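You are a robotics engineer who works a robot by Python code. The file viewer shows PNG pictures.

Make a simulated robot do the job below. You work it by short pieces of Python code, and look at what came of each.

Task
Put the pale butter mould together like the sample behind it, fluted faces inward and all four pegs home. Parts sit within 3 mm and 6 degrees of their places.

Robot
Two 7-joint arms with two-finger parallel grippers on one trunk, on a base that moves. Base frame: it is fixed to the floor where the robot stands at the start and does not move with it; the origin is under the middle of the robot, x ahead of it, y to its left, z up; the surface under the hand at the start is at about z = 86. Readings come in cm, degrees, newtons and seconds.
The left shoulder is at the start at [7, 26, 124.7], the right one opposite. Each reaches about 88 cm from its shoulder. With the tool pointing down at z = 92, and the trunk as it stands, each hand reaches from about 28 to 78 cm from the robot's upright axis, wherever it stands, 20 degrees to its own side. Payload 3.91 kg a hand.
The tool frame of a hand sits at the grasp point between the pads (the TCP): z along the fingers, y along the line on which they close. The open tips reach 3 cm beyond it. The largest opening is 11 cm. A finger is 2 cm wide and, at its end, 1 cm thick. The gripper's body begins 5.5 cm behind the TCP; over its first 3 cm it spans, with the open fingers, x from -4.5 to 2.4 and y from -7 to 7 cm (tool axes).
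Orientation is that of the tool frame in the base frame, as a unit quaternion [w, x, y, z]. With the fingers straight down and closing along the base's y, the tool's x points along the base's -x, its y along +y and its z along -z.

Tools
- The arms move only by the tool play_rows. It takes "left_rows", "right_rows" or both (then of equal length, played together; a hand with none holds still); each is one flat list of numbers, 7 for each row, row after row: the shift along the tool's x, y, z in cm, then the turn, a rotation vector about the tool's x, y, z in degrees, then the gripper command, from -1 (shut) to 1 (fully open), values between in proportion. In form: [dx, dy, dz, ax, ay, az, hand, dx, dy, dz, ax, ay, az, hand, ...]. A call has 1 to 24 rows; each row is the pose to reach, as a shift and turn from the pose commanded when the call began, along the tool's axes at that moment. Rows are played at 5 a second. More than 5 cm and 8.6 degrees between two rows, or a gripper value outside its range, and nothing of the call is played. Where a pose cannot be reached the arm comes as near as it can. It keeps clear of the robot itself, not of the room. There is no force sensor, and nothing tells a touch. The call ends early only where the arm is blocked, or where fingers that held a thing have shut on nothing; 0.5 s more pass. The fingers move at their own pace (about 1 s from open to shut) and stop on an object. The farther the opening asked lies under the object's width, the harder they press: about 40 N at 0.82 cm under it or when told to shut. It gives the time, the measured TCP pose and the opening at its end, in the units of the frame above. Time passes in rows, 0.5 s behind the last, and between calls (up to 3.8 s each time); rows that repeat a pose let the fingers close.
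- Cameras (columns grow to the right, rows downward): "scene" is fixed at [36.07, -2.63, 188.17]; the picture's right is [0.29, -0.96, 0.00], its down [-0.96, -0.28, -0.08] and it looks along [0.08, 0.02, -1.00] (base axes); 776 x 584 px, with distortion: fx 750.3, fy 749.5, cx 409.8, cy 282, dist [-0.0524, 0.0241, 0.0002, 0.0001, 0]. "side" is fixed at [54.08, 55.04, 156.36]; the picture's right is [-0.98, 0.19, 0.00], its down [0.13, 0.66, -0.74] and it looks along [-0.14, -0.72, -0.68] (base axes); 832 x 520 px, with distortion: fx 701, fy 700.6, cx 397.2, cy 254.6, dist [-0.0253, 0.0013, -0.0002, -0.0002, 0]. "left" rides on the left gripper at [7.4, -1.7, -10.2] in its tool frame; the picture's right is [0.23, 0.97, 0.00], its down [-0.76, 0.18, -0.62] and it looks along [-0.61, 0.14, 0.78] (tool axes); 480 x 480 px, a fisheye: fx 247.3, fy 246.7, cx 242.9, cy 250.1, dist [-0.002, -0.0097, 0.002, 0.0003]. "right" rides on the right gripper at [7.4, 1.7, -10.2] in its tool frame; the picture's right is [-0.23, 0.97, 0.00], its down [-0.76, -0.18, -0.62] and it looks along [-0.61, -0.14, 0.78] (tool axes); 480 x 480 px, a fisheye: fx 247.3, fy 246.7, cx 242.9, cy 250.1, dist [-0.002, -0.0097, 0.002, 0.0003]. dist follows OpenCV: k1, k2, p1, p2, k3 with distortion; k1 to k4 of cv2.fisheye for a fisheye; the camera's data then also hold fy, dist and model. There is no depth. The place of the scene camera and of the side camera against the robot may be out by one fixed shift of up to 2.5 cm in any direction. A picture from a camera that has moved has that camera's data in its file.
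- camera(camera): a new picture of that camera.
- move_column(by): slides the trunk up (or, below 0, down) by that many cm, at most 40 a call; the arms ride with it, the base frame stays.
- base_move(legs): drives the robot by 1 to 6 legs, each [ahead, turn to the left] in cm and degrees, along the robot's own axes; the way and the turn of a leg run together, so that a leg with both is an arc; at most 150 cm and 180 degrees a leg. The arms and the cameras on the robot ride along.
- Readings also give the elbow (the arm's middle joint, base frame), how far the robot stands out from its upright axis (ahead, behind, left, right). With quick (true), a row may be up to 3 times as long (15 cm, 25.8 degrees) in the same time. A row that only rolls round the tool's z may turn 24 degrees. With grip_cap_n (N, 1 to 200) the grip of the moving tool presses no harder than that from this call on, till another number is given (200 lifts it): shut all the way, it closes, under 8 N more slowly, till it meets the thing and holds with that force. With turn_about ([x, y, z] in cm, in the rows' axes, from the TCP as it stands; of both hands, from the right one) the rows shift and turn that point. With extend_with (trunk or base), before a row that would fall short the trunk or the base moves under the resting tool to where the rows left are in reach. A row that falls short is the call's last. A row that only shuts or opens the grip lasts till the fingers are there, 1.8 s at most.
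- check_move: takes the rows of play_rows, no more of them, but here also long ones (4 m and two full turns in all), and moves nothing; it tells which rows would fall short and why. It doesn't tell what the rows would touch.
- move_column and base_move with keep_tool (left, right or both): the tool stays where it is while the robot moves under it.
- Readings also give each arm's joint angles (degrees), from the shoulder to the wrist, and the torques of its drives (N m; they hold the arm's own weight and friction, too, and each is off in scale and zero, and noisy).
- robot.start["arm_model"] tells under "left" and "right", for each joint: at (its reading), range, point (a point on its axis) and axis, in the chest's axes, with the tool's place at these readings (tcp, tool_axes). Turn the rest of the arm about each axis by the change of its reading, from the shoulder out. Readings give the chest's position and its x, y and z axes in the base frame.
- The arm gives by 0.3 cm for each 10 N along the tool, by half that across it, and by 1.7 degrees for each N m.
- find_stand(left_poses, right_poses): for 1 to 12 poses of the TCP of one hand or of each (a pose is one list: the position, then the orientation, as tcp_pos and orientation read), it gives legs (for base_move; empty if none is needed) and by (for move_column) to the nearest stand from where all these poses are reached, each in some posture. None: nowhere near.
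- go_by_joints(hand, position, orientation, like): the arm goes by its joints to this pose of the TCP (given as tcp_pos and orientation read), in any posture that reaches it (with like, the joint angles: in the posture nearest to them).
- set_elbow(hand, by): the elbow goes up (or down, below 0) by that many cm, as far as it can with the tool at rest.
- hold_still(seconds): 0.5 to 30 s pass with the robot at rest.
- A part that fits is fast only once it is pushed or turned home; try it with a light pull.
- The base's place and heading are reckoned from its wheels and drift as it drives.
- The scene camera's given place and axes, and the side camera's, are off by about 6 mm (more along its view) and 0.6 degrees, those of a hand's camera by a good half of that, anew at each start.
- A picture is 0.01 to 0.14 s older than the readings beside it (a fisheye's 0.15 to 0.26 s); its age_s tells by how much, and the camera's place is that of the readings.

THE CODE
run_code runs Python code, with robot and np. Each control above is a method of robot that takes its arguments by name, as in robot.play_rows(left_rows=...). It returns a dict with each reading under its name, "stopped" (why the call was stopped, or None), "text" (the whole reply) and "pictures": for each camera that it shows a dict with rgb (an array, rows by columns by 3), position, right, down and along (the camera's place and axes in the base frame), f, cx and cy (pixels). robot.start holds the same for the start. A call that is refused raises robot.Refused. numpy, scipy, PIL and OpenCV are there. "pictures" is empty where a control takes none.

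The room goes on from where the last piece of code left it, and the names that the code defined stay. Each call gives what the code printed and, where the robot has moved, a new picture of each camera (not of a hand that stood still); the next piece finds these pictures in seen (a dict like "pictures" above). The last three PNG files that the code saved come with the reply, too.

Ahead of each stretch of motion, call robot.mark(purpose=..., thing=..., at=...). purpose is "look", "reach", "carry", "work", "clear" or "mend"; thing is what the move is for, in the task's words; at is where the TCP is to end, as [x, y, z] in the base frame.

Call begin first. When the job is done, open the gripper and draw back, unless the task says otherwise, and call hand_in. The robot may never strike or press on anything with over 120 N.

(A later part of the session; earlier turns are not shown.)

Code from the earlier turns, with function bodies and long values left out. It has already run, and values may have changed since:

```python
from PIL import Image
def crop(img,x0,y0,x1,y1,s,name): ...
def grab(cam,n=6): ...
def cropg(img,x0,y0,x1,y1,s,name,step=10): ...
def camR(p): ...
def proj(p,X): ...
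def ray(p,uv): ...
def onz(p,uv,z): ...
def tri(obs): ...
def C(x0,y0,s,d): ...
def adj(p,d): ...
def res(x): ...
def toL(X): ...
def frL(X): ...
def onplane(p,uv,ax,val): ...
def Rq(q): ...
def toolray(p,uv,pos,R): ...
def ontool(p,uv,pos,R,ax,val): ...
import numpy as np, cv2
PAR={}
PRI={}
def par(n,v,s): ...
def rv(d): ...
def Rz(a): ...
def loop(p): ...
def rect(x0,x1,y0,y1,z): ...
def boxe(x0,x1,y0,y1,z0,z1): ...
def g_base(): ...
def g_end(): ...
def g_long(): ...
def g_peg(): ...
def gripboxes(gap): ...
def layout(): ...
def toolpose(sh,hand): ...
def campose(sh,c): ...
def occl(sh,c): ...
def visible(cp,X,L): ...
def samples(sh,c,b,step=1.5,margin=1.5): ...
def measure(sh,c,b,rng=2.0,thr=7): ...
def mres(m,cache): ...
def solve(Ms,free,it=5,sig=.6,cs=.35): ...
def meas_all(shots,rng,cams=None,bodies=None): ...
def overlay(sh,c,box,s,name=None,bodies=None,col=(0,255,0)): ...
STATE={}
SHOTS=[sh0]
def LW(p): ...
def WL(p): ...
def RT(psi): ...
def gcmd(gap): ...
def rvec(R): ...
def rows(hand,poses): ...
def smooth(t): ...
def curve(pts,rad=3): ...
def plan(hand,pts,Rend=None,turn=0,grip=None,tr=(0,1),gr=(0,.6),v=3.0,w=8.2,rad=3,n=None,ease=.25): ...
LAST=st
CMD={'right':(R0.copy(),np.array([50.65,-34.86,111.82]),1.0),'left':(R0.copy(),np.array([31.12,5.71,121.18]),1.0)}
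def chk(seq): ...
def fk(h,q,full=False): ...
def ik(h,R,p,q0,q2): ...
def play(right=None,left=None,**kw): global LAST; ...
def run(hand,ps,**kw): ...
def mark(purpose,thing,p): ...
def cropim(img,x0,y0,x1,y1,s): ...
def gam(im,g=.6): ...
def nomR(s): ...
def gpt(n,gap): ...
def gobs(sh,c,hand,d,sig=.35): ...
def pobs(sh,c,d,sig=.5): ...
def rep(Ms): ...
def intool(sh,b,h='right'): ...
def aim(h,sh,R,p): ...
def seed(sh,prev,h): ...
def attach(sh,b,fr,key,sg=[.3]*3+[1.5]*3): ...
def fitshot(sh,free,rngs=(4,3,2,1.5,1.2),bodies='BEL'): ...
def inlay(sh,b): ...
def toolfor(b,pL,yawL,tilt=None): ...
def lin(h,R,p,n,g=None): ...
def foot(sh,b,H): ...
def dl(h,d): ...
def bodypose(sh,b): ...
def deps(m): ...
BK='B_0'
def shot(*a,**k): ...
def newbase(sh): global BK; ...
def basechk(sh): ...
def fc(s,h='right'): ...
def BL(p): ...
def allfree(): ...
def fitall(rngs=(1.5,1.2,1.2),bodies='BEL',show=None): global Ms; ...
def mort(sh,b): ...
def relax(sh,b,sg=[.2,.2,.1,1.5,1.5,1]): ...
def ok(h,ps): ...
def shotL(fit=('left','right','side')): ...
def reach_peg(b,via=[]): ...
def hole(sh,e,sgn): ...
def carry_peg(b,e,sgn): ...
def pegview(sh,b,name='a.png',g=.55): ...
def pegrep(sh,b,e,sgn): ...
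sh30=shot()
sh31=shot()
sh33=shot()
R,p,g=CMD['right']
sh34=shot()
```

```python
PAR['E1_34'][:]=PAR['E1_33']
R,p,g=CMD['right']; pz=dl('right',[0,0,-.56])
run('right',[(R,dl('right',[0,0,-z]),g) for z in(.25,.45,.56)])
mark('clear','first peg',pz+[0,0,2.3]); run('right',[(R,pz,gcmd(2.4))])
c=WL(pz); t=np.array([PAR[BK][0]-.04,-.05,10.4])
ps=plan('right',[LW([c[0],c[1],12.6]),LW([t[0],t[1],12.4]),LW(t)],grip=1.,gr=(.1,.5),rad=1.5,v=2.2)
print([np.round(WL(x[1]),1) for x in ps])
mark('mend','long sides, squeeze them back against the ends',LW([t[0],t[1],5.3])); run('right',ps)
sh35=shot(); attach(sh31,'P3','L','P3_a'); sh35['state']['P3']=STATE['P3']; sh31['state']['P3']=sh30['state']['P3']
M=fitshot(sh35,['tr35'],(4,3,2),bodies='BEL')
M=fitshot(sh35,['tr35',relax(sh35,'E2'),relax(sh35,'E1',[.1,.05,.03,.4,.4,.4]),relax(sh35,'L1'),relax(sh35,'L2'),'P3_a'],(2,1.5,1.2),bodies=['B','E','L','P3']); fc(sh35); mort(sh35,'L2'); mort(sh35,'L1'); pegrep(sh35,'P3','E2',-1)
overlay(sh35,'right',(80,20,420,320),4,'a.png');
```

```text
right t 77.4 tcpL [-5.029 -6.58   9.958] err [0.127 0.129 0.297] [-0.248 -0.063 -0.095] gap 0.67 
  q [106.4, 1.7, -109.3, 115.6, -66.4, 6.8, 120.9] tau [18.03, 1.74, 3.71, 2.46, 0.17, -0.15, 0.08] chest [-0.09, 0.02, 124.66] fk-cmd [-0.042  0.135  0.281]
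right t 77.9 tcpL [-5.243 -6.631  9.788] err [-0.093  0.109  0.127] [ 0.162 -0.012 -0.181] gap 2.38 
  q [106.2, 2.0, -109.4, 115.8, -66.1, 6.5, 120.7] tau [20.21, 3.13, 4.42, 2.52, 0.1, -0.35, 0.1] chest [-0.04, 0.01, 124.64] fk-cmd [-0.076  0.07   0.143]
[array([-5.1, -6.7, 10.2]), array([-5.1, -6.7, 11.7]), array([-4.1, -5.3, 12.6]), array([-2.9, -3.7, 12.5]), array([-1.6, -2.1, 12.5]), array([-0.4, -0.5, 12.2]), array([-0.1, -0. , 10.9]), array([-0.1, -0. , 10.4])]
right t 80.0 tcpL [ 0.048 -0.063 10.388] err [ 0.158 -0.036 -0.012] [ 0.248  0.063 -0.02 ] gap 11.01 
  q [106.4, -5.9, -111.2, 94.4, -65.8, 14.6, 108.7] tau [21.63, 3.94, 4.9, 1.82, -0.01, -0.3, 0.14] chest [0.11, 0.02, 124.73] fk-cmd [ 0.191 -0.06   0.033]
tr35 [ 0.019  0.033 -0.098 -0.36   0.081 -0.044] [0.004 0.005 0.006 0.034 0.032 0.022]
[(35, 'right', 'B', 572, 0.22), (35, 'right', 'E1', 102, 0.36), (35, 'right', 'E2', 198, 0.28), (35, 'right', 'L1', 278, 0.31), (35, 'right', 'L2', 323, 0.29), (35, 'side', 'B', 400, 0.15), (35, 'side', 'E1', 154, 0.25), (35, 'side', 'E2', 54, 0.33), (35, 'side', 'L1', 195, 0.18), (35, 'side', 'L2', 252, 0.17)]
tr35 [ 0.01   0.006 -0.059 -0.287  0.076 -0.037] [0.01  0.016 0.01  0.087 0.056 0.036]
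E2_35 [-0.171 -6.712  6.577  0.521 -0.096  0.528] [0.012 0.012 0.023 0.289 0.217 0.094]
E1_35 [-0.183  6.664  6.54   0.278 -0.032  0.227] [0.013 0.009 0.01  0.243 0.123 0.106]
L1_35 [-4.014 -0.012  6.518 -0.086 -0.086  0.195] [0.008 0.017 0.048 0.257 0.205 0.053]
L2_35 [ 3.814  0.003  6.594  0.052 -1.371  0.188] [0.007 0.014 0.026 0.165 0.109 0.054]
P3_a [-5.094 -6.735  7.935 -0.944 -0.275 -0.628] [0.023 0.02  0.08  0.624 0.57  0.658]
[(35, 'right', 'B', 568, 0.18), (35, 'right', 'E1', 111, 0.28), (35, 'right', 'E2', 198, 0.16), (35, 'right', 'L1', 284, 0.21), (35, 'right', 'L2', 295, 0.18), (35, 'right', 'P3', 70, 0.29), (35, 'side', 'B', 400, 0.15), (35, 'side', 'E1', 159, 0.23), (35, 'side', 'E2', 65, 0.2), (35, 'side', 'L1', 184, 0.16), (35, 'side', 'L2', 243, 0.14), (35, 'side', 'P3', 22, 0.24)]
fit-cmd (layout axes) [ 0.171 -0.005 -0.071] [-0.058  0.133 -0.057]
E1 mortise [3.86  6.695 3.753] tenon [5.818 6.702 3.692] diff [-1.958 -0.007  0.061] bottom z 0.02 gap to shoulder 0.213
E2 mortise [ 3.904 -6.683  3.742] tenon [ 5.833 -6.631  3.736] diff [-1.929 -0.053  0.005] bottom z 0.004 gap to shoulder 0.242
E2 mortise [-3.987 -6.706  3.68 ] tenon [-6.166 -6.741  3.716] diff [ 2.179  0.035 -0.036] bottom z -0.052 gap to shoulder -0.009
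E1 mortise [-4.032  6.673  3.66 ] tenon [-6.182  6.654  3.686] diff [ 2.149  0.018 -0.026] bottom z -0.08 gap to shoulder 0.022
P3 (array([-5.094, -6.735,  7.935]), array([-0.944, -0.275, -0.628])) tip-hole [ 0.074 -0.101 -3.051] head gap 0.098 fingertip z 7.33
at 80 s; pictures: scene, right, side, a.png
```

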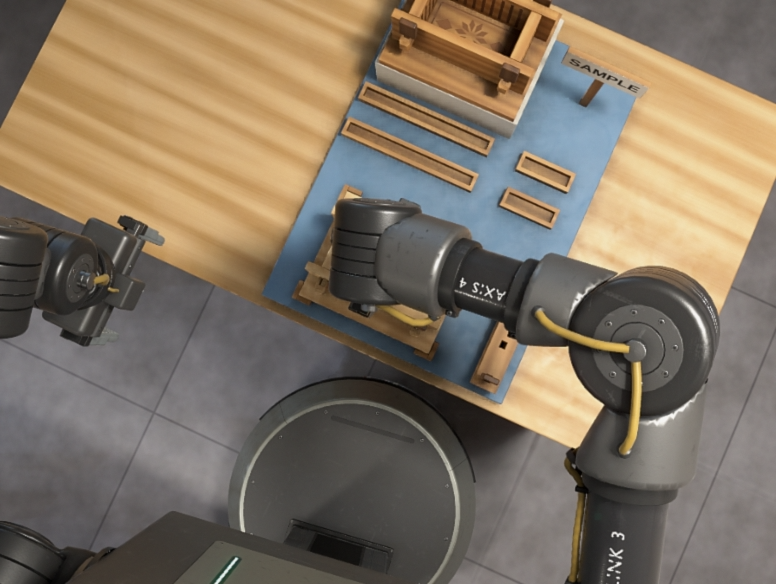

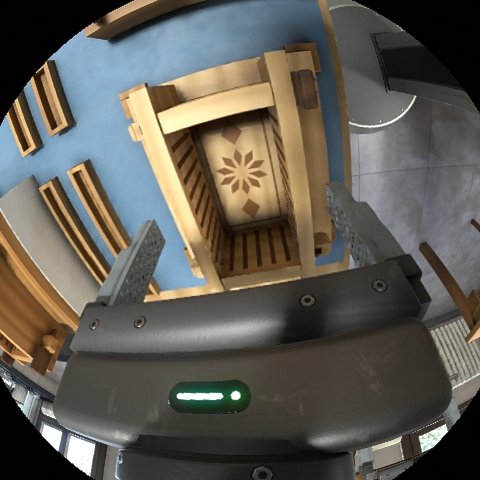

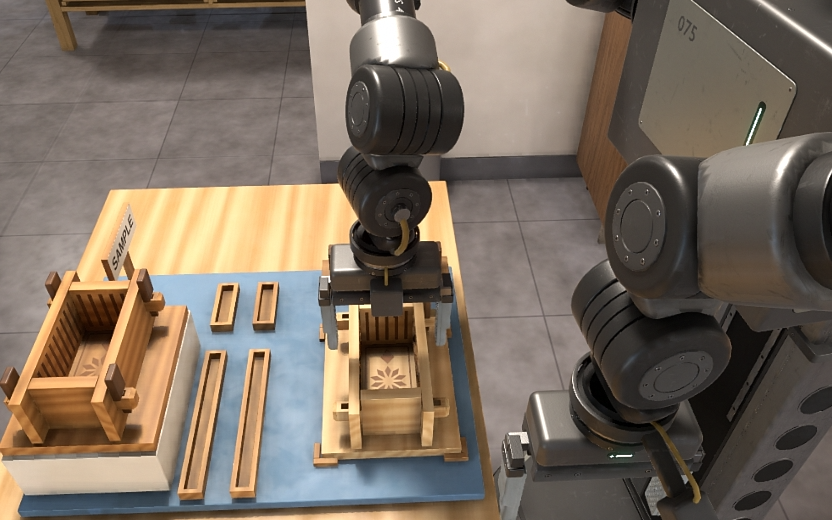

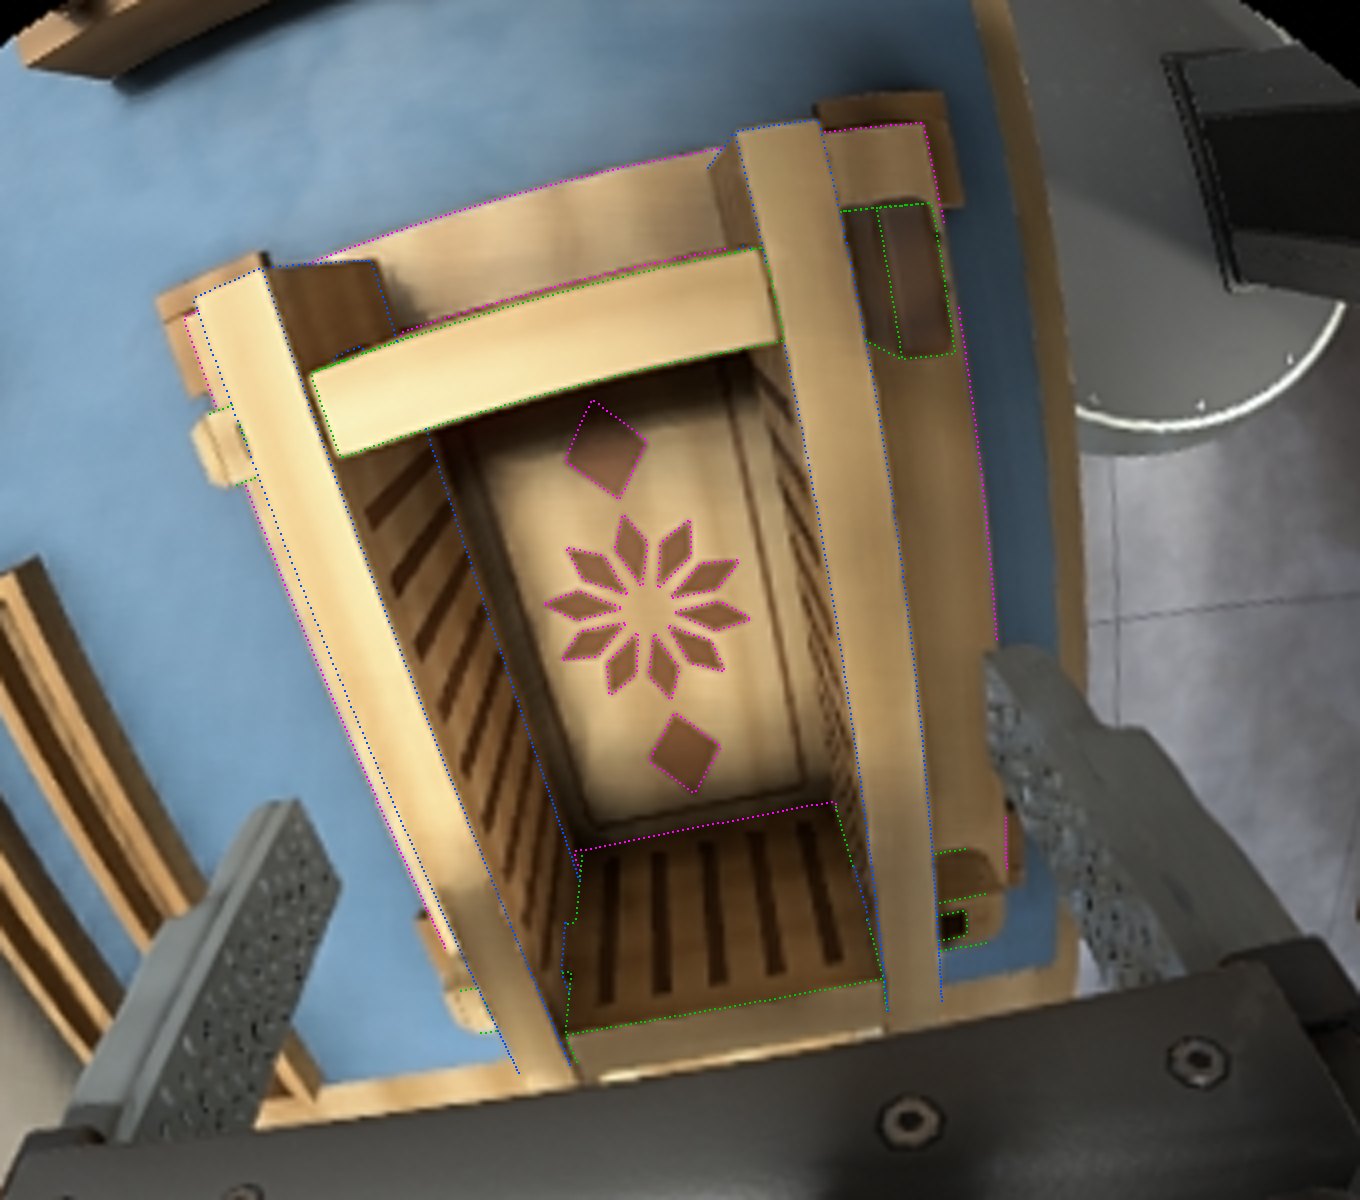

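```python
R=RT(90.15); t=np.array([-.17,-.05,5.3])
ps=[(R,LW([t[0],t[1],z]),gcmd(w)) for z,w in((9.7,11),(8.2,10.6),(6.6,10.2),(5.6,9.9),(5.3,9.9))]+[(R,LW(t),-1.)]
run('right',ps,grip_cap_n=6)
sh36=shot()
for b,u in(('E1',-.1),('E2',-.1),('L1',-3.93),('L2',3.73)):
    k=relax(sh36,b,[.2,.1,.04,.4,.4,.5]); PAR[k][0]=u; PAR[k][2]=6.56; PAR[k][3:5]=0; PRI[k][0][:]=PAR[k]
def mould(sh): return [sh['state'][b][1] for b in('E1','E2','L1','L2')]
M=fitshot(sh36,['tr36'],(4,3,2),bodies='B')
M=fitshot(sh36,['tr36',newbase(sh36)]+mould(sh36),(3,2,1.5,1.2)); fc(sh36); mort(sh36,'L2'); mort(sh36,'L1')
overlay(sh36,'right',(60,0,440,320),3,'a.png',bodies='B');
```

```text
right t 86.6 tcpL [-0.004  0.021  5.248] err [ 0.174  0.046 -0.052] [ 0.087  0.075 -0.145] gap 8.86 
  q [101.0, -7.2, -115.1, 92.4, -63.0, 9.9, 107.9] tau [21.71, 3.26, 4.73, 1.74, 0.15, -0.22, 0.16] chest [0.11, 0.1, 125.06] fk-cmd [ 0.122 -0.054 -0.101]
tr36 [-0.072 -0.123  0.033 -0.1    0.074 -0.105] [0.013 0.014 0.01  0.133 0.121 0.047]
[(36, 'right', 'B', 525, 0.18), (36, 'side', 'B', 387, 0.14)]
tr36 [-0.065 -0.112  0.024 -0.199  0.133 -0.133] [0.009 0.011 0.008 0.088 0.078 0.055]
B_s36 [-0.074 -0.014  0.101] [0.005 0.007 0.049]
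E1_36 [0.007 6.671 6.552 0.294 0.107 0.014] [0.024 0.029 0.037 0.275 0.263 0.218]
E2_36 [-0.089 -6.701  6.556 -0.114 -0.269 -0.138] [0.014 0.012 0.017 0.146 0.303 0.079]
L1_36 [-3.902 -0.001  6.539 -0.026  0.117 -0.106] [0.009 0.014 0.027 0.153 0.155 0.059]
L2_36 [ 3.8    0.001  6.584 -0.014  0.066 -0.064] [0.01  0.014 0.019 0.118 0.131 0.077]
[(36, 'right', 'B', 524, 0.18), (36, 'right', 'E1', 20, 0.38), (36, 'right', 'E2', 289, 0.13), (36, 'right', 'L1', 202, 0.2), (36, 'right', 'L2', 260, 0.11), (36, 'side', 'B', 382, 0.13), (36, 'side', 'E1', 143, 0.21), (36, 'side', 'L1', 128, 0.2), (36, 'side', 'L2', 143, 0.2)]
fit-cmd (layout axes) [ 0.118 -0.049 -0.028] [-0.142  0.189 -0.278]
E1 mortise [3.805 6.689 3.735] tenon [6.002 6.687 3.691] diff [-2.197  0.003  0.044] bottom z -0.002 gap to shoulder -0.027
E2 mortise [ 3.79  -6.689  3.738] tenon [ 5.924 -6.721  3.734] diff [-2.134  0.032  0.004] bottom z 0.003 gap to shoulder 0.037
E2 mortise [-3.92  -6.691  3.695] tenon [-6.076 -6.692  3.677] diff [2.156 0.001 0.017] bottom z -0.04 gap to shoulder 0.015
E1 mortise [-3.895  6.687  3.688] tenon [-5.998  6.684  3.713] diff [ 2.103  0.004 -0.024] bottom z -0.049 gap to shoulder 0.068
at 88 s; pictures: scene, right, side, a.png
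```

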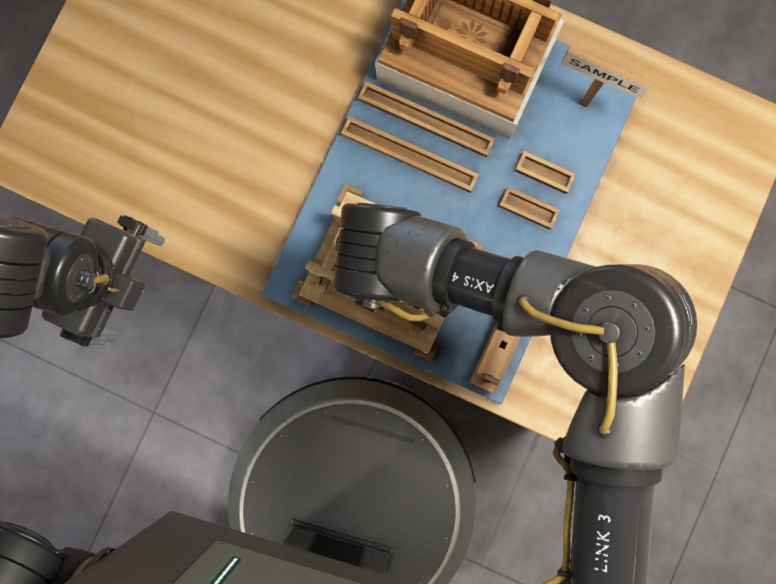

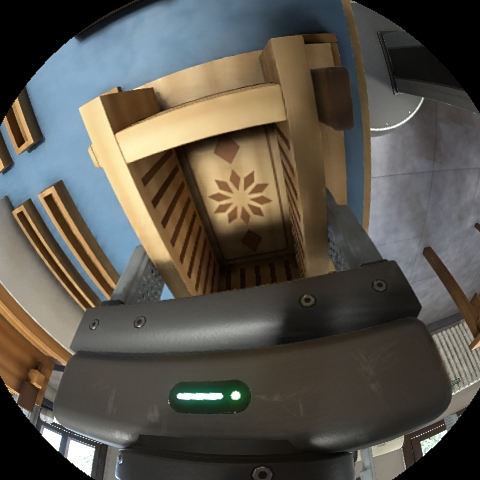

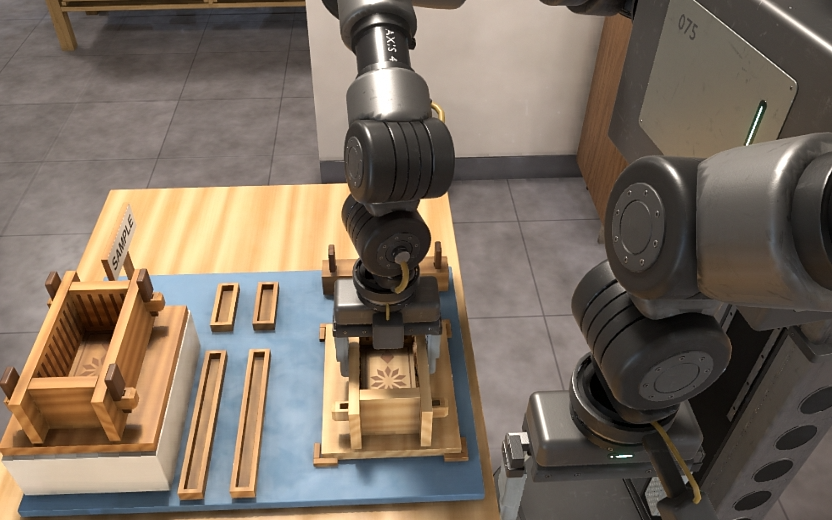

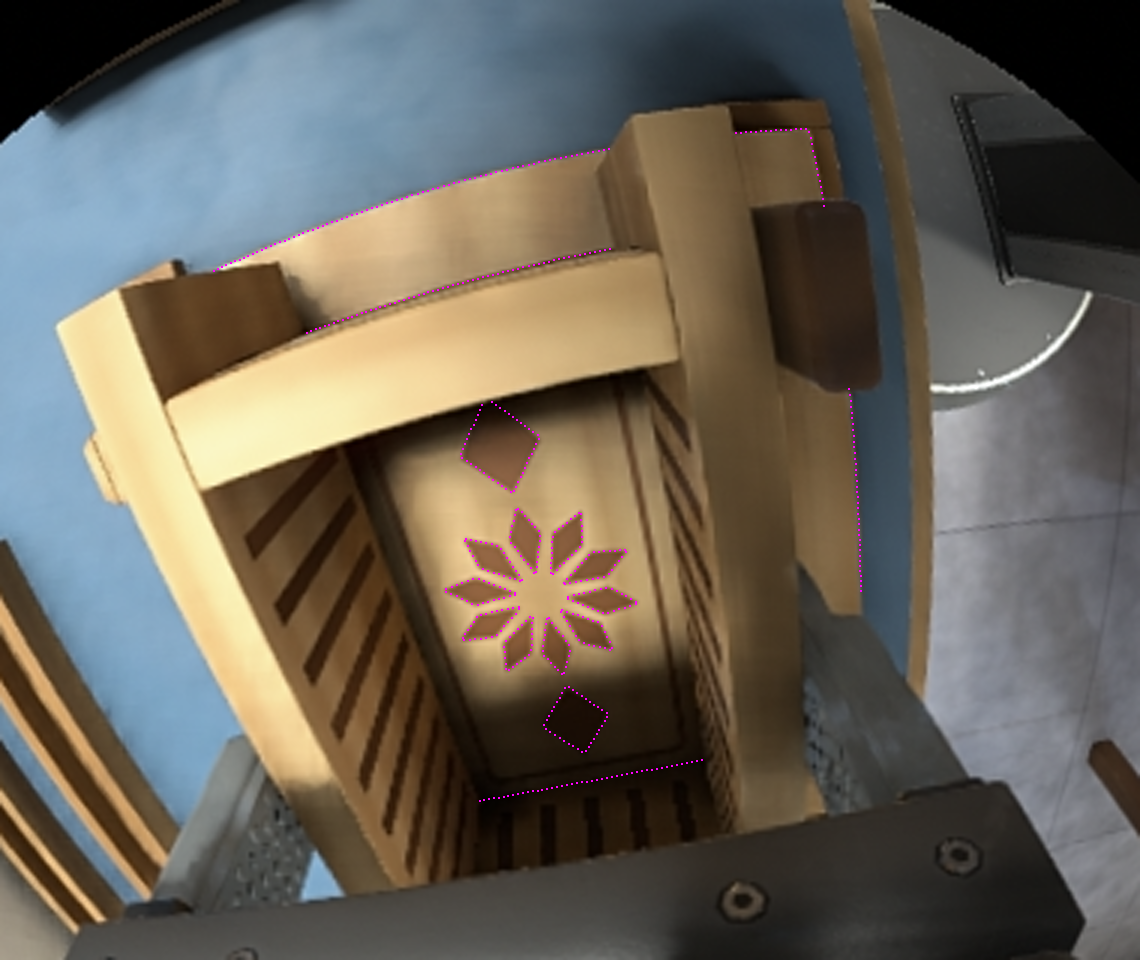

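```python
def reach_peg(b,z=12.6):
    t=PAR[b+'_0'][:3]; pg=LW([t[0]-.04,t[1]+.03,7.42]); R=RT(90); c=WL(CMD['right'][1])
    ps=plan('right',[LW([c[0],c[1],z]),LW([t[0],t[1],z-.3]),pg+[0,0,.7]],Rend=R,rad=2.2); g0=CMD['right'][2]
    out=[];up=False
    for A,p,g in ps:
        up=up or WL(p)[2]>z-1.2; out.append((A,p,gcmd(2.4) if up else g0))
    return out+[(R,pg+[0,0,.15],gcmd(2.4)),(R,pg,gcmd(2.4))],pg
R,p,g=CMD['right']
mark('clear','long sides',p+[0,0,7]); run('right',[(R,p,gcmd(10.6))])
ps,pg=reach_peg('P2',13); print([(np.round(WL(x[1]),1),round(x[2],1)) for x in ps]); ok('right',ps); assert LAST['right_finger_gap']>10
mark('reach','second peg',pg); run('right',ps,grip_cap_n=40)
def pegshot(b):
    sh=shot(); k=sh['right_k']; fitshot(sh,[k,b+'_0'],bodies='BELP'); fc(sh); print(intool(sh,b)); return sh
sh37=pegshot('P2')
sh37['use']=['right','side','scene']; M=fitshot(sh37,[relax(sh37,b,[.15,.1,.03,.3,.3,.5]) for b in('E1','E2','L1','L2')]+[BK],(2,1.5,1.2)); mort(sh37,'L2'); mort(sh37,'L1')
overlay(sh37,'right',(40,40,440,320),3,'a.png');overlay(sh37,'side',(310,220,470,465),5,'b.png');
```

```text
right t 88.8 tcpL [0.013 0.043 5.228] err [ 0.194  0.066 -0.072] [ 0.087  0.075 -0.145] gap 10.57 
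  q [100.9, -7.2, -115.1, 92.3, -63.0, 10.0, 107.9] tau [21.2, 2.11, 4.74, 1.83, -0.03, -0.19, 0.1] chest [0.12, 0.1, 125.06] fk-cmd [ 0.096 -0.049 -0.16 ]
[(array([-0.2, -0.1,  6. ]), 0.9), (array([-0.2, -0.1,  8.2]), 0.9), (array([-0.2, -0.1, 11. ]), 0.9), (array([ 0.1, -1.8, 12.9]), -0.6), (array([ 0.4, -4.6, 12.9]), -0.6), (array([ 0.8, -7.5, 12.9]), -0.6), (array([  1.1, -10.3,  12.8]), -0.6), (array([  1.5, -13.2,  12.8]), -0.6), (array([  1.9, -16. ,  12.7]), -0.6), (array([  2.1, -17.9,  11. ]), -0.6), (array([  2.1, -18. ,   8.8]), -0.6), (array([  2.1, -18. ,   8.1]), -0.6), (array([  2.1, -18. ,   7.6]), -0.6), (array([  2.1, -18. ,   7.4]), -0.6)]
14 every row is in reach
right t 92.1 tcpL [  2.223 -18.037   7.438] err [ 0.121 -0.098  0.018] [0.173 0.15  0.005] gap 2.45 
  q [104.9, 19.7, -117.0, 114.6, -64.4, 4.3, 100.8] tau [21.99, 0.07, 4.51, 2.42, -0.08, -0.09, 0.06] chest [-0.02, -0.05, 124.56] fk-cmd [ 0.112 -0.016 -0.02 ]
tr37 [ 0.01   0.104 -0.177 -0.249  0.158 -0.135] [0.014 0.01  0.012 0.078 0.109 0.074]
P2_0 [  2.129 -17.953   5.567  -0.117   0.141   1.314] [0.012 0.026 0.038 0.273 0.221 0.519]
[(37, 'right', 'B', 50, 0.26), (37, 'right', 'L1', 7, 0.95), (37, 'right', 'L2', 25, 0.58), (37, 'right', 'P1', 81, 0.23), (37, 'right', 'P2', 92, 0.36), (37, 'right', 'P4', 87, 0.17), (37, 'side', 'B', 410, 0.13), (37, 'side', 'E1', 143, 0.2), (37, 'side', 'E2', 131, 0.25), (37, 'side', 'L1', 224, 0.17), (37, 'side', 'L2', 252, 0.2), (37, 'side', 'P1', 35, 0.32), (37, 'side', 'P2', 43, 0.24), (37, 'side', 'P3', 45, 0.46), (37, 'side', 'P4', 34, 0.51)]
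fit-cmd (layout axes) [ 0.129  0.025 -0.159] [-0.119  0.294 -0.131]
(array([[-0.025, -1.   ,  0.   ],
       [-1.   ,  0.025,  0.003],
       [-0.003,  0.   , -1.   ]]), array([0.017, 0.081, 1.695]))
E1_37 [ 0.017  6.656  6.526  0.266  0.166 -0.023] [0.021 0.008 0.013 0.21  0.178 0.111]
E2_37 [-0.063 -6.677  6.558 -0.084 -0.205 -0.04 ] [0.021 0.01  0.015 0.249 0.195 0.176]
L1_37 [-3.892  0.023  6.552 -0.077 -0.154  0.069] [0.005 0.022 0.024 0.18  0.146 0.043]
L2_37 [ 3.795 -0.002  6.581 -0.049 -0.095  0.029] [0.005 0.019 0.02  0.173 0.094 0.041]
B_s36 [-0.071 -0.003  0.094] [0.004 0.004 0.038]
[(37, 'right', 'B', 50, 0.22), (37, 'right', 'L1', 8, 0.39), (37, 'right', 'L2', 25, 0.63), (37, 'side', 'B', 408, 0.13), (37, 'side', 'E1', 143, 0.21), (37, 'side', 'E2', 133, 0.16), (37, 'side', 'L1', 223, 0.16), (37, 'side', 'L2', 254, 0.18), (37, 'scene', 'B', 541, 0.09), (37, 'scene', 'E1', 114, 0.12), (37, 'scene', 'E2', 95, 0.18), (37, 'scene', 'L1', 208, 0.2), (37, 'scene', 'L2', 242, 0.15)]
E1 mortise [3.797 6.685 3.728] tenon [6.008 6.667 3.658] diff [-2.212  0.018  0.07 ] bottom z -0.01 gap to shoulder -0.041
E2 mortise [ 3.804 -6.693  3.739] tenon [ 5.947 -6.685  3.729] diff [-2.143 -0.008  0.01 ] bottom z 0.005 gap to shoulder 0.028
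E2 mortise [-3.877 -6.67   3.713] tenon [-6.053 -6.677  3.686] diff [2.177 0.006 0.027] bottom z -0.02 gap to shoulder -0.006
E1 mortise [-3.893  6.708  3.695] tenon [-5.992  6.672  3.693] diff [2.099 0.036 0.002] bottom z -0.044 gap to shoulder 0.072
at 92 s; pictures: scene, right, side, a.png, b.png
```

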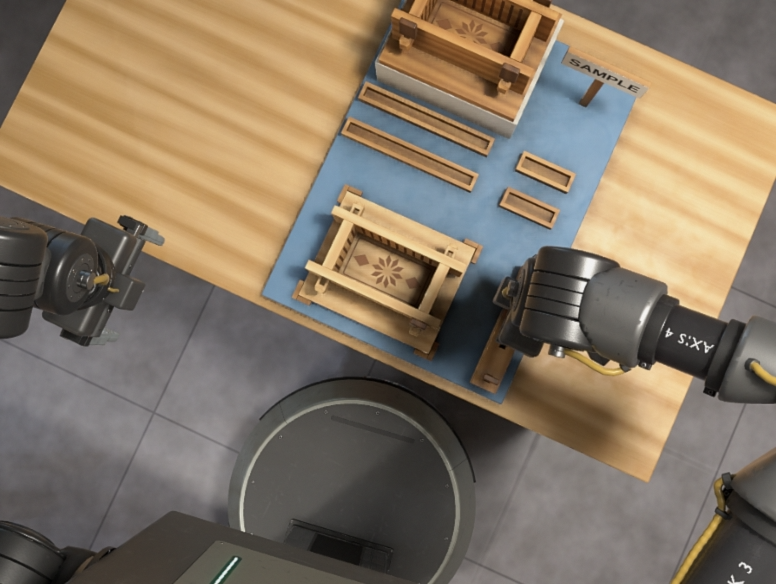

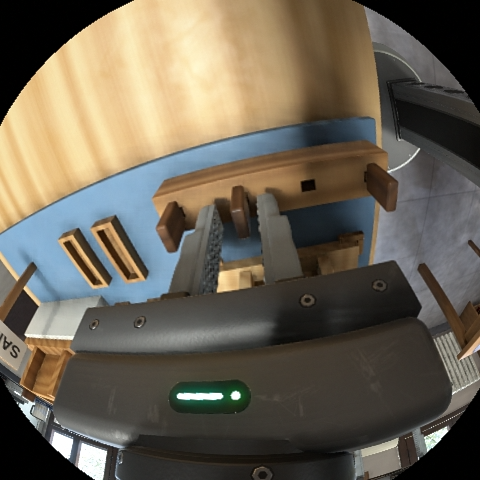

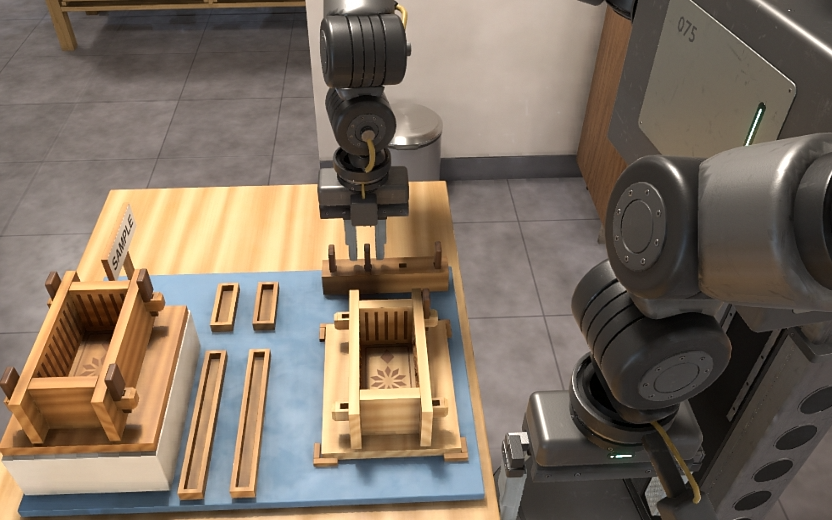

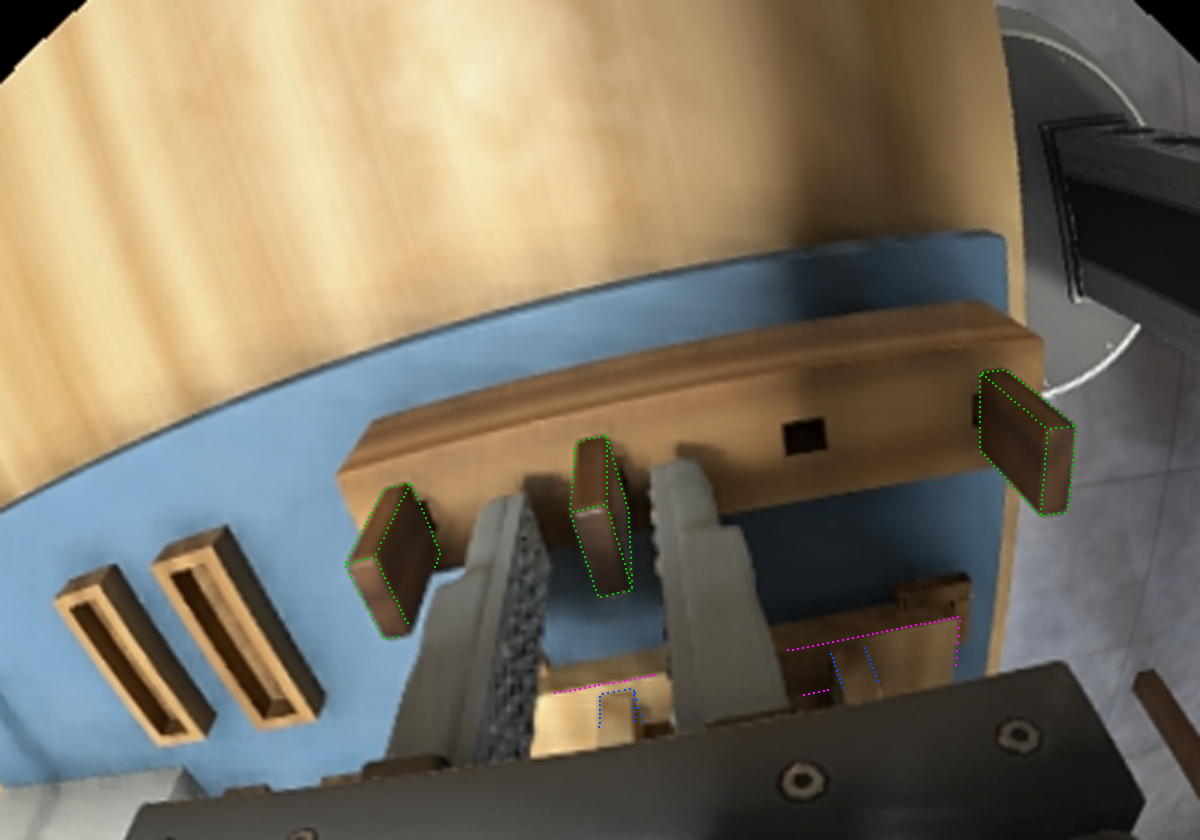

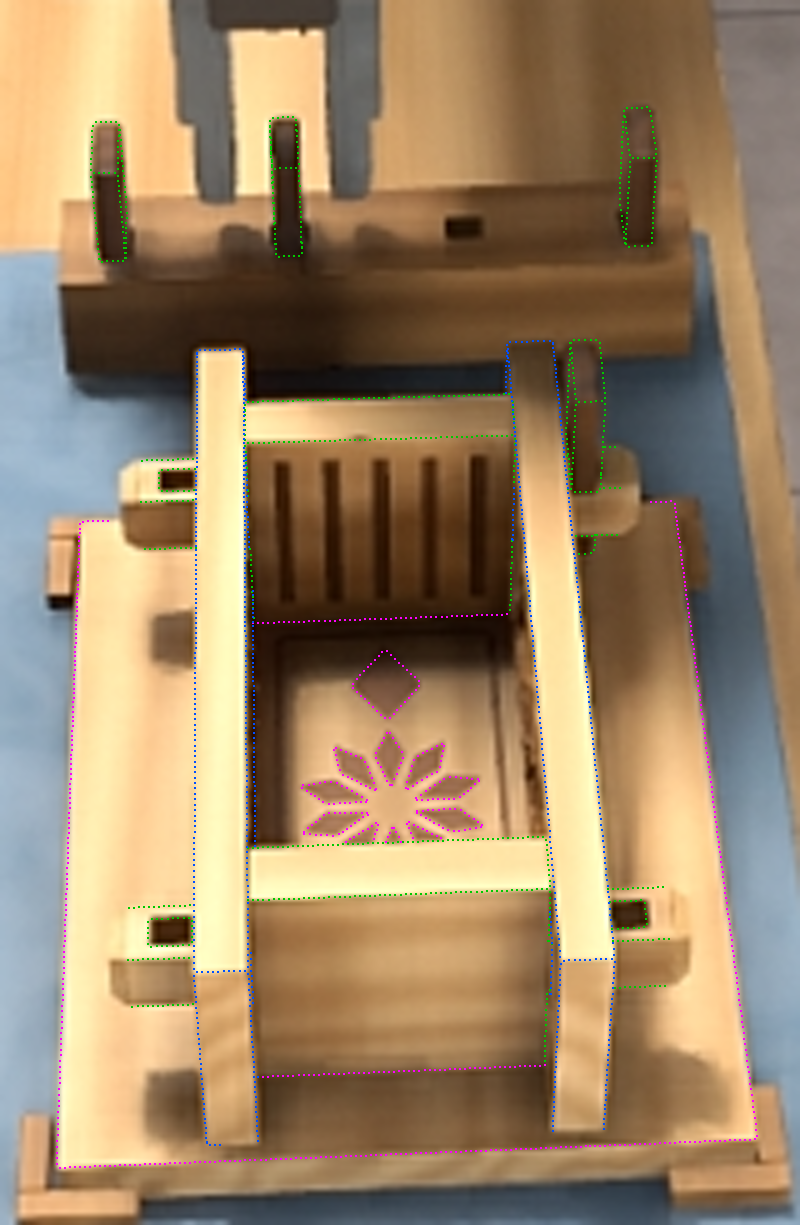

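```python
def take(b,dz,du=0):
    prev=SHOTS[-1]; R,p,g=CMD['right']; p1=dl('right',[du,0,dz])
    run('right',([(R,p1,g),(R,p1,g)] if dz or du else [])+[(R,p1,-1.)])
    sh=shot(); seed(sh,prev,'right'); k=b+'_g'; attach(sh,b,'right',k,[.06,.02,.1,.15,.3,.15]); PAR[k][1]=0;PAR[k][3:]=0; PRI[k][0][:]=PAR[k]
    fitshot(sh,[sh['right_k']],(3,2,1.5,1.2),bodies=['B','E','L']+[x for x in('P1','P2','P3','P4') if x!=b])
    A,o=toolpose(sh,'right'); d=(LW(PAR[b+'_0'][:3])-o)@A; print('from rack pose',d); PAR[k][[0,2]]=d[[0,2]]; PRI[k][0][:]=PAR[k]
    fitshot(sh,[sh['right_k'],k],(2,1.5,1.2),bodies='BELP'); fc(sh); print(inlay(sh,b))
    assert .5<LAST['right_finger_gap']<.9
def over(b,e,sgn,thing):
    ps,t=carry_peg(b,e,sgn); ps=ps[1:]; print([np.round(WL(x[1]),1) for x in ps]); ok('right',ps)
    mark('carry',thing,LW(t-[0,0,3.6])); run('right',ps)
    sh=shot(); fitshot(sh,[sh['right_k']],bodies='BEL'); fc(sh); pegview(sh,b); return pegrep(sh,b,e,sgn)
take('P2',.27,-.03)
d=over('P2','E1',1,'second peg, to the far left tenon hole')
```

```text
right t 93.4 tcpL [  2.192 -17.961   7.638] err [ 0.131 -0.023 -0.052] [0.012 0.162 0.005] gap 0.69 
  q [105.2, 19.8, -116.8, 114.9, -64.6, 4.6, 101.1] tau [21.36, 0.09, 4.47, 2.58, -0.01, -0.14, 0.08] chest [-0.01, -0.05, 124.56] fk-cmd [ 0.056 -0.048 -0.016]
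tr38 [-0.001  0.05  -0.053 -0.117  0.165 -0.186] [0.016 0.01  0.013 0.086 0.129 0.077]
[(38, 'right', 'B', 51, 0.29), (38, 'right', 'L1', 13, 0.24), (38, 'right', 'P1', 96, 0.22), (38, 'right', 'P4', 86, 0.2), (38, 'side', 'B', 412, 0.13), (38, 'side', 'E1', 143, 0.2), (38, 'side', 'E2', 130, 0.17), (38, 'side', 'L1', 223, 0.16), (38, 'side', 'L2', 248, 0.18), (38, 'side', 'P1', 34, 0.3), (38, 'side', 'P3', 43, 0.47), (38, 'side', 'P4', 34, 0.52)]
from rack pose [0.036 0.044 2.019]
tr38 [-0.     0.051 -0.054 -0.116  0.17  -0.184] [0.016 0.01  0.013 0.086 0.127 0.076]
P2_g [ 0.035 -0.006  2.021  0.008  0.096 -0.007] [0.026 0.013 0.051 0.144 0.266 0.149]
[(38, 'right', 'B', 51, 0.29), (38, 'right', 'L1', 13, 0.23), (38, 'right', 'P1', 96, 0.22), (38, 'right', 'P2', 31, 0.45), (38, 'right', 'P4', 86, 0.2), (38, 'side', 'B', 412, 0.13), (38, 'side', 'E1', 143, 0.2), (38, 'side', 'E2', 130, 0.17), (38, 'side', 'L1', 223, 0.16), (38, 'side', 'L2', 248, 0.18), (38, 'side', 'P1', 34, 0.3), (38, 'side', 'P2', 17, 0.41), (38, 'side', 'P3', 43, 0.47), (38, 'side', 'P4', 34, 0.52)]
fit-cmd (layout axes) [ 0.125  0.047 -0.106] [-0.151  0.313 -0.178]
(array([  2.18 , -17.951,   5.564]), array([-0.246,  0.306, -0.171]))
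hole [4.981 6.664 4.531] target [ 5.061  6.748 13.502]
[array([  2.1, -18. ,   8.4]), array([  2.1, -18. ,  10.5]), array([  2.1, -18. ,  13.3]), array([  2.2, -16.8,  15.8]), array([  2.6, -14.1,  16.2]), array([  3. , -11.3,  16.2]), array([ 3.4, -8.5, 16.2]), array([ 3.8, -5.7, 16.2]), array([ 4.2, -2.9, 16.2]), array([ 4.6, -0.1, 16.2]), array([ 5. ,  2.6, 16.2]), array([ 5.4,  5.4, 16.1]), array([ 5.3,  6.7, 14.8]), array([ 5.2,  6.7, 14.1]), array([ 5.1,  6.7, 13.7]), array([ 5.1,  6.7, 13.5])]
16 every row is in reach
right t 96.8 tcpL [ 5.01   6.761 13.388] err [-0.049  0.02  -0.114] [ 0.087  0.075 -0.181] gap 0.68 
  q [109.0, -17.9, -115.6, 67.8, -66.9, 28.3, 95.8] tau [22.33, 6.32, 3.7, 0.97, 0.09, -0.29, 0.12] chest [-0.01, -0.0, 124.54] fk-cmd [-0.052  0.117  0.171]
tr39 [ 0.096  0.07   0.221 -0.059  0.051 -0.024] [0.006 0.012 0.009 0.056 0.033 0.023]
[(39, 'right', 'B', 529, 0.15), (39, 'right', 'E1', 163, 0.15), (39, 'right', 'E2', 127, 0.21), (39, 'right', 'L1', 269, 0.14), (39, 'right', 'L2', 372, 0.29), (39, 'side', 'B', 379, 0.14), (39, 'side', 'E1', 135, 0.21), (39, 'side', 'E2', 48, 0.18), (39, 'side', 'L1', 224, 0.15), (39, 'side', 'L2', 135, 0.25)]
fit-cmd (layout axes) [0.033 0.095 0.108] [ 0.009  0.128 -0.205]
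P2 (array([ 5.096,  6.809, 11.589]), array([-0.086,  0.121, -0.098])) tip-hole [0.101 0.136 0.658] head gap 3.808 fingertip z 10.61
at 97 s; pictures: scene, right, side, a.png
```

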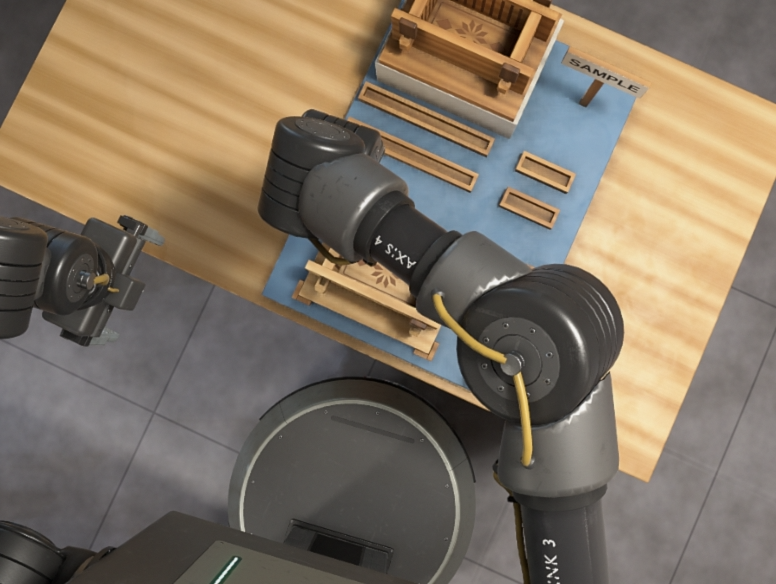

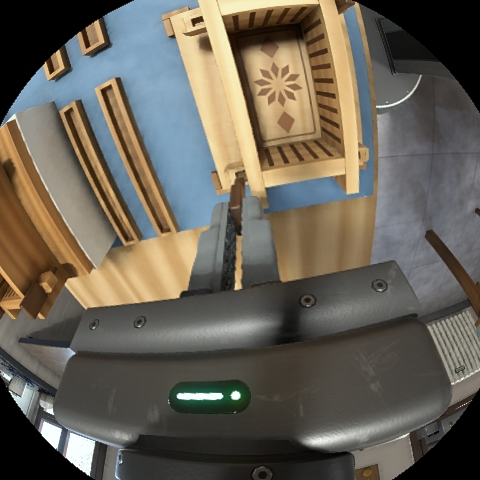

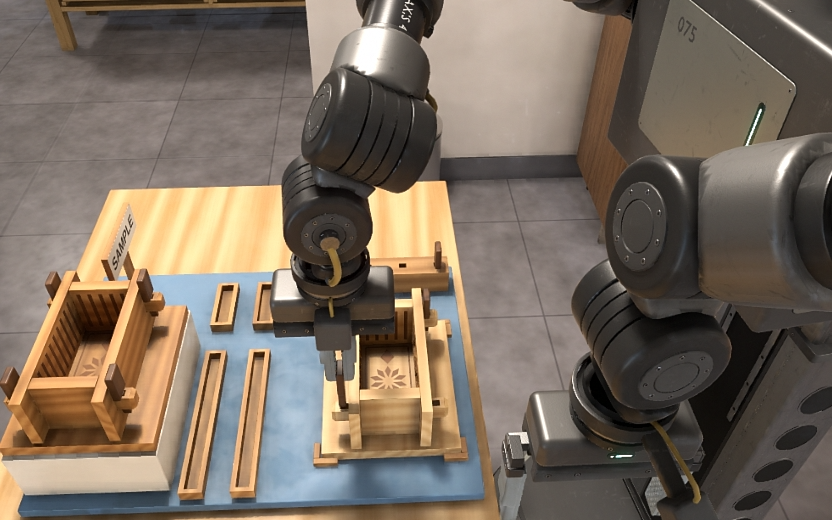

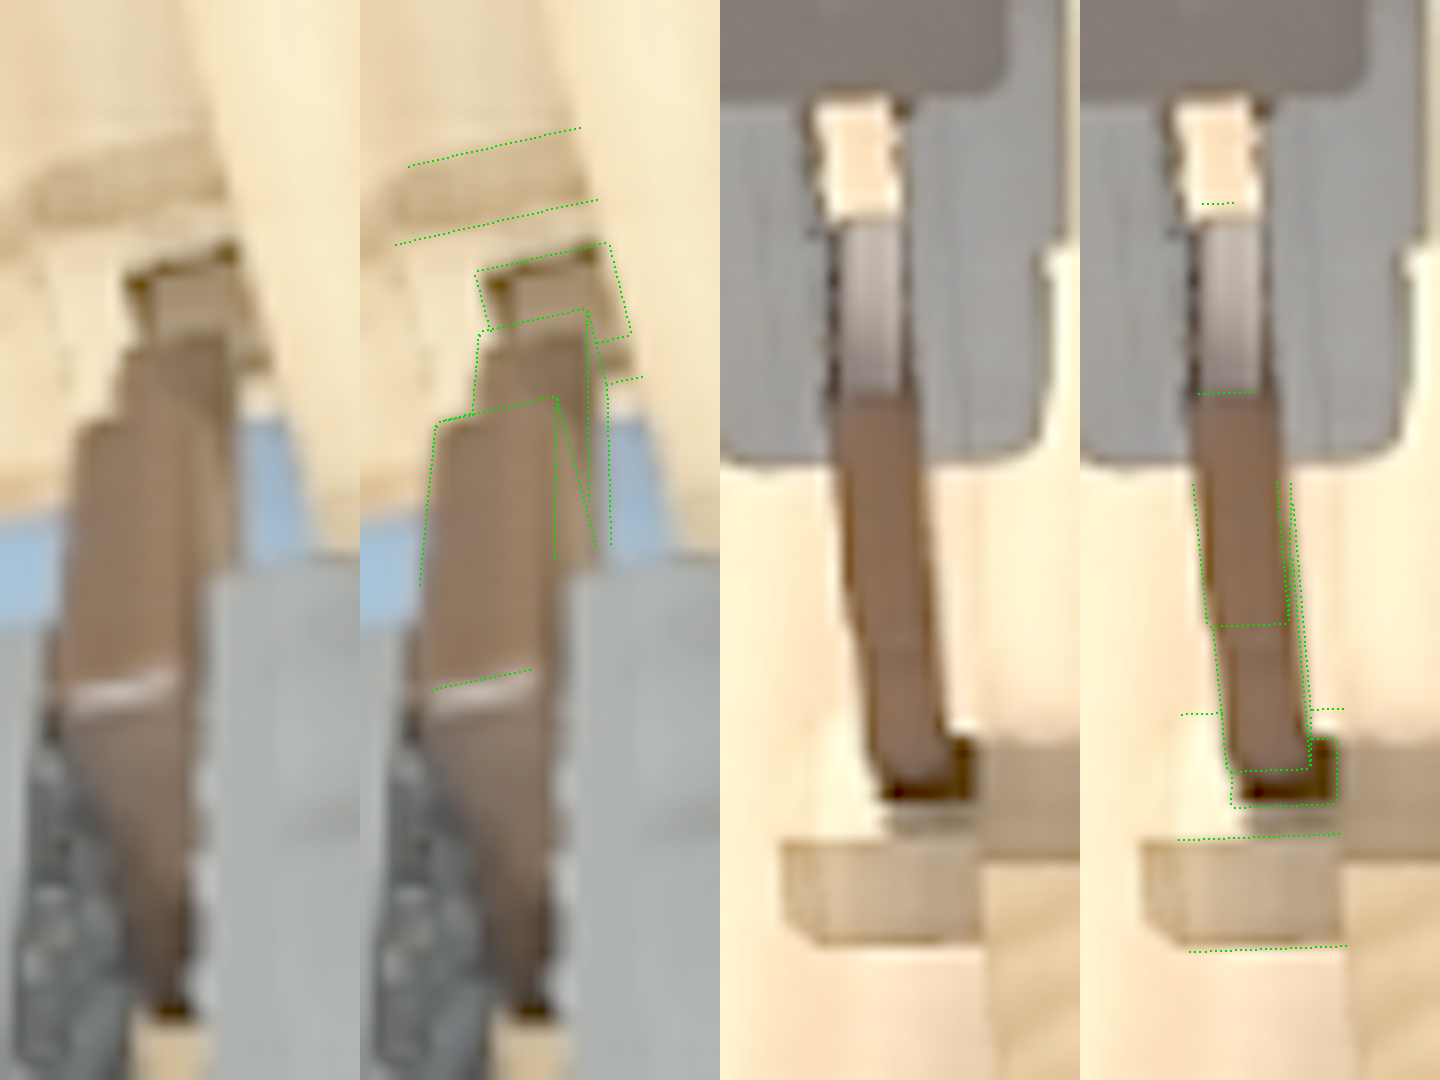

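```python
def refine(b,e,sgn):
    sh=SHOTS[-1]; ks=[relax(sh,x,[.04,.03,.02,.2,.3,.3]) for x in('E1','E2','L1','L2')]
    fitshot(sh,[sh['right_k']]+ks,(2,1.5,1.2),bodies=['B','E','L',b]); fc(sh); pegview(sh,b); return pegrep(sh,b,e,sgn)
d=refine('P2','E1',1)
sh=SHOTS[-1]; im=overlay(sh,'side',(262,260,402,420),8,None)
A,o=toolpose(sh,'right')
for k in [('r',-1,-1),('r',-1,1),('s2',-1,-1),('s1',-1,-1),('s1',-1,1),('s2',-1,1),('f',-1,-1),('f',-1,1)]:
    u=proj(campose(sh,'side'),o+A@gpt(k,sh['right_gap']))[0]; cv2.circle(im,(int((u[0]-262+.5)*8),int((u[1]-260+.5)*8)),2,(255,0,0),-1)
Image.fromarray(gam(im,.7)).save('b.png')
```

```text
tr39 [ 0.099  0.076  0.253 -0.095  0.04  -0.022] [0.011 0.02  0.014 0.077 0.048 0.034]
E1_39 [ 0.027  6.666  6.535  0.168  0.093 -0.066] [0.013 0.007 0.01  0.158 0.134 0.087]
E2_39 [-0.073 -6.692  6.561  0.    -0.37   0.188] [0.014 0.012 0.017 0.158 0.194 0.127]
L1_39 [-3.903  0.027  6.564 -0.064 -0.162  0.026] [0.006 0.016 0.015 0.123 0.163 0.05 ]
L2_39 [ 3.806 -0.005  6.583  0.016 -0.368  0.018] [0.006 0.017 0.018 0.159 0.07  0.043]
[(39, 'right', 'B', 530, 0.14), (39, 'right', 'E1', 168, 0.16), (39, 'right', 'E2', 122, 0.16), (39, 'right', 'L1', 270, 0.12), (39, 'right', 'L2', 377, 0.17), (39, 'right', 'P2', 52, 0.32), (39, 'side', 'B', 381, 0.14), (39, 'side', 'E1', 143, 0.21), (39, 'side', 'E2', 50, 0.15), (39, 'side', 'L1', 227, 0.15), (39, 'side', 'L2', 153, 0.36), (39, 'side', 'P2', 51, 0.25)]
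fit-cmd (layout axes) [0.035 0.102 0.14 ] [-0.025  0.112 -0.204]
P2 (array([ 5.099,  6.814, 11.621]), array([-0.121,  0.105, -0.096])) tip-hole [0.093 0.134 0.674] head gap 3.824 fingertip z 10.64
at 97 s; pictures: a.png, b.png
```

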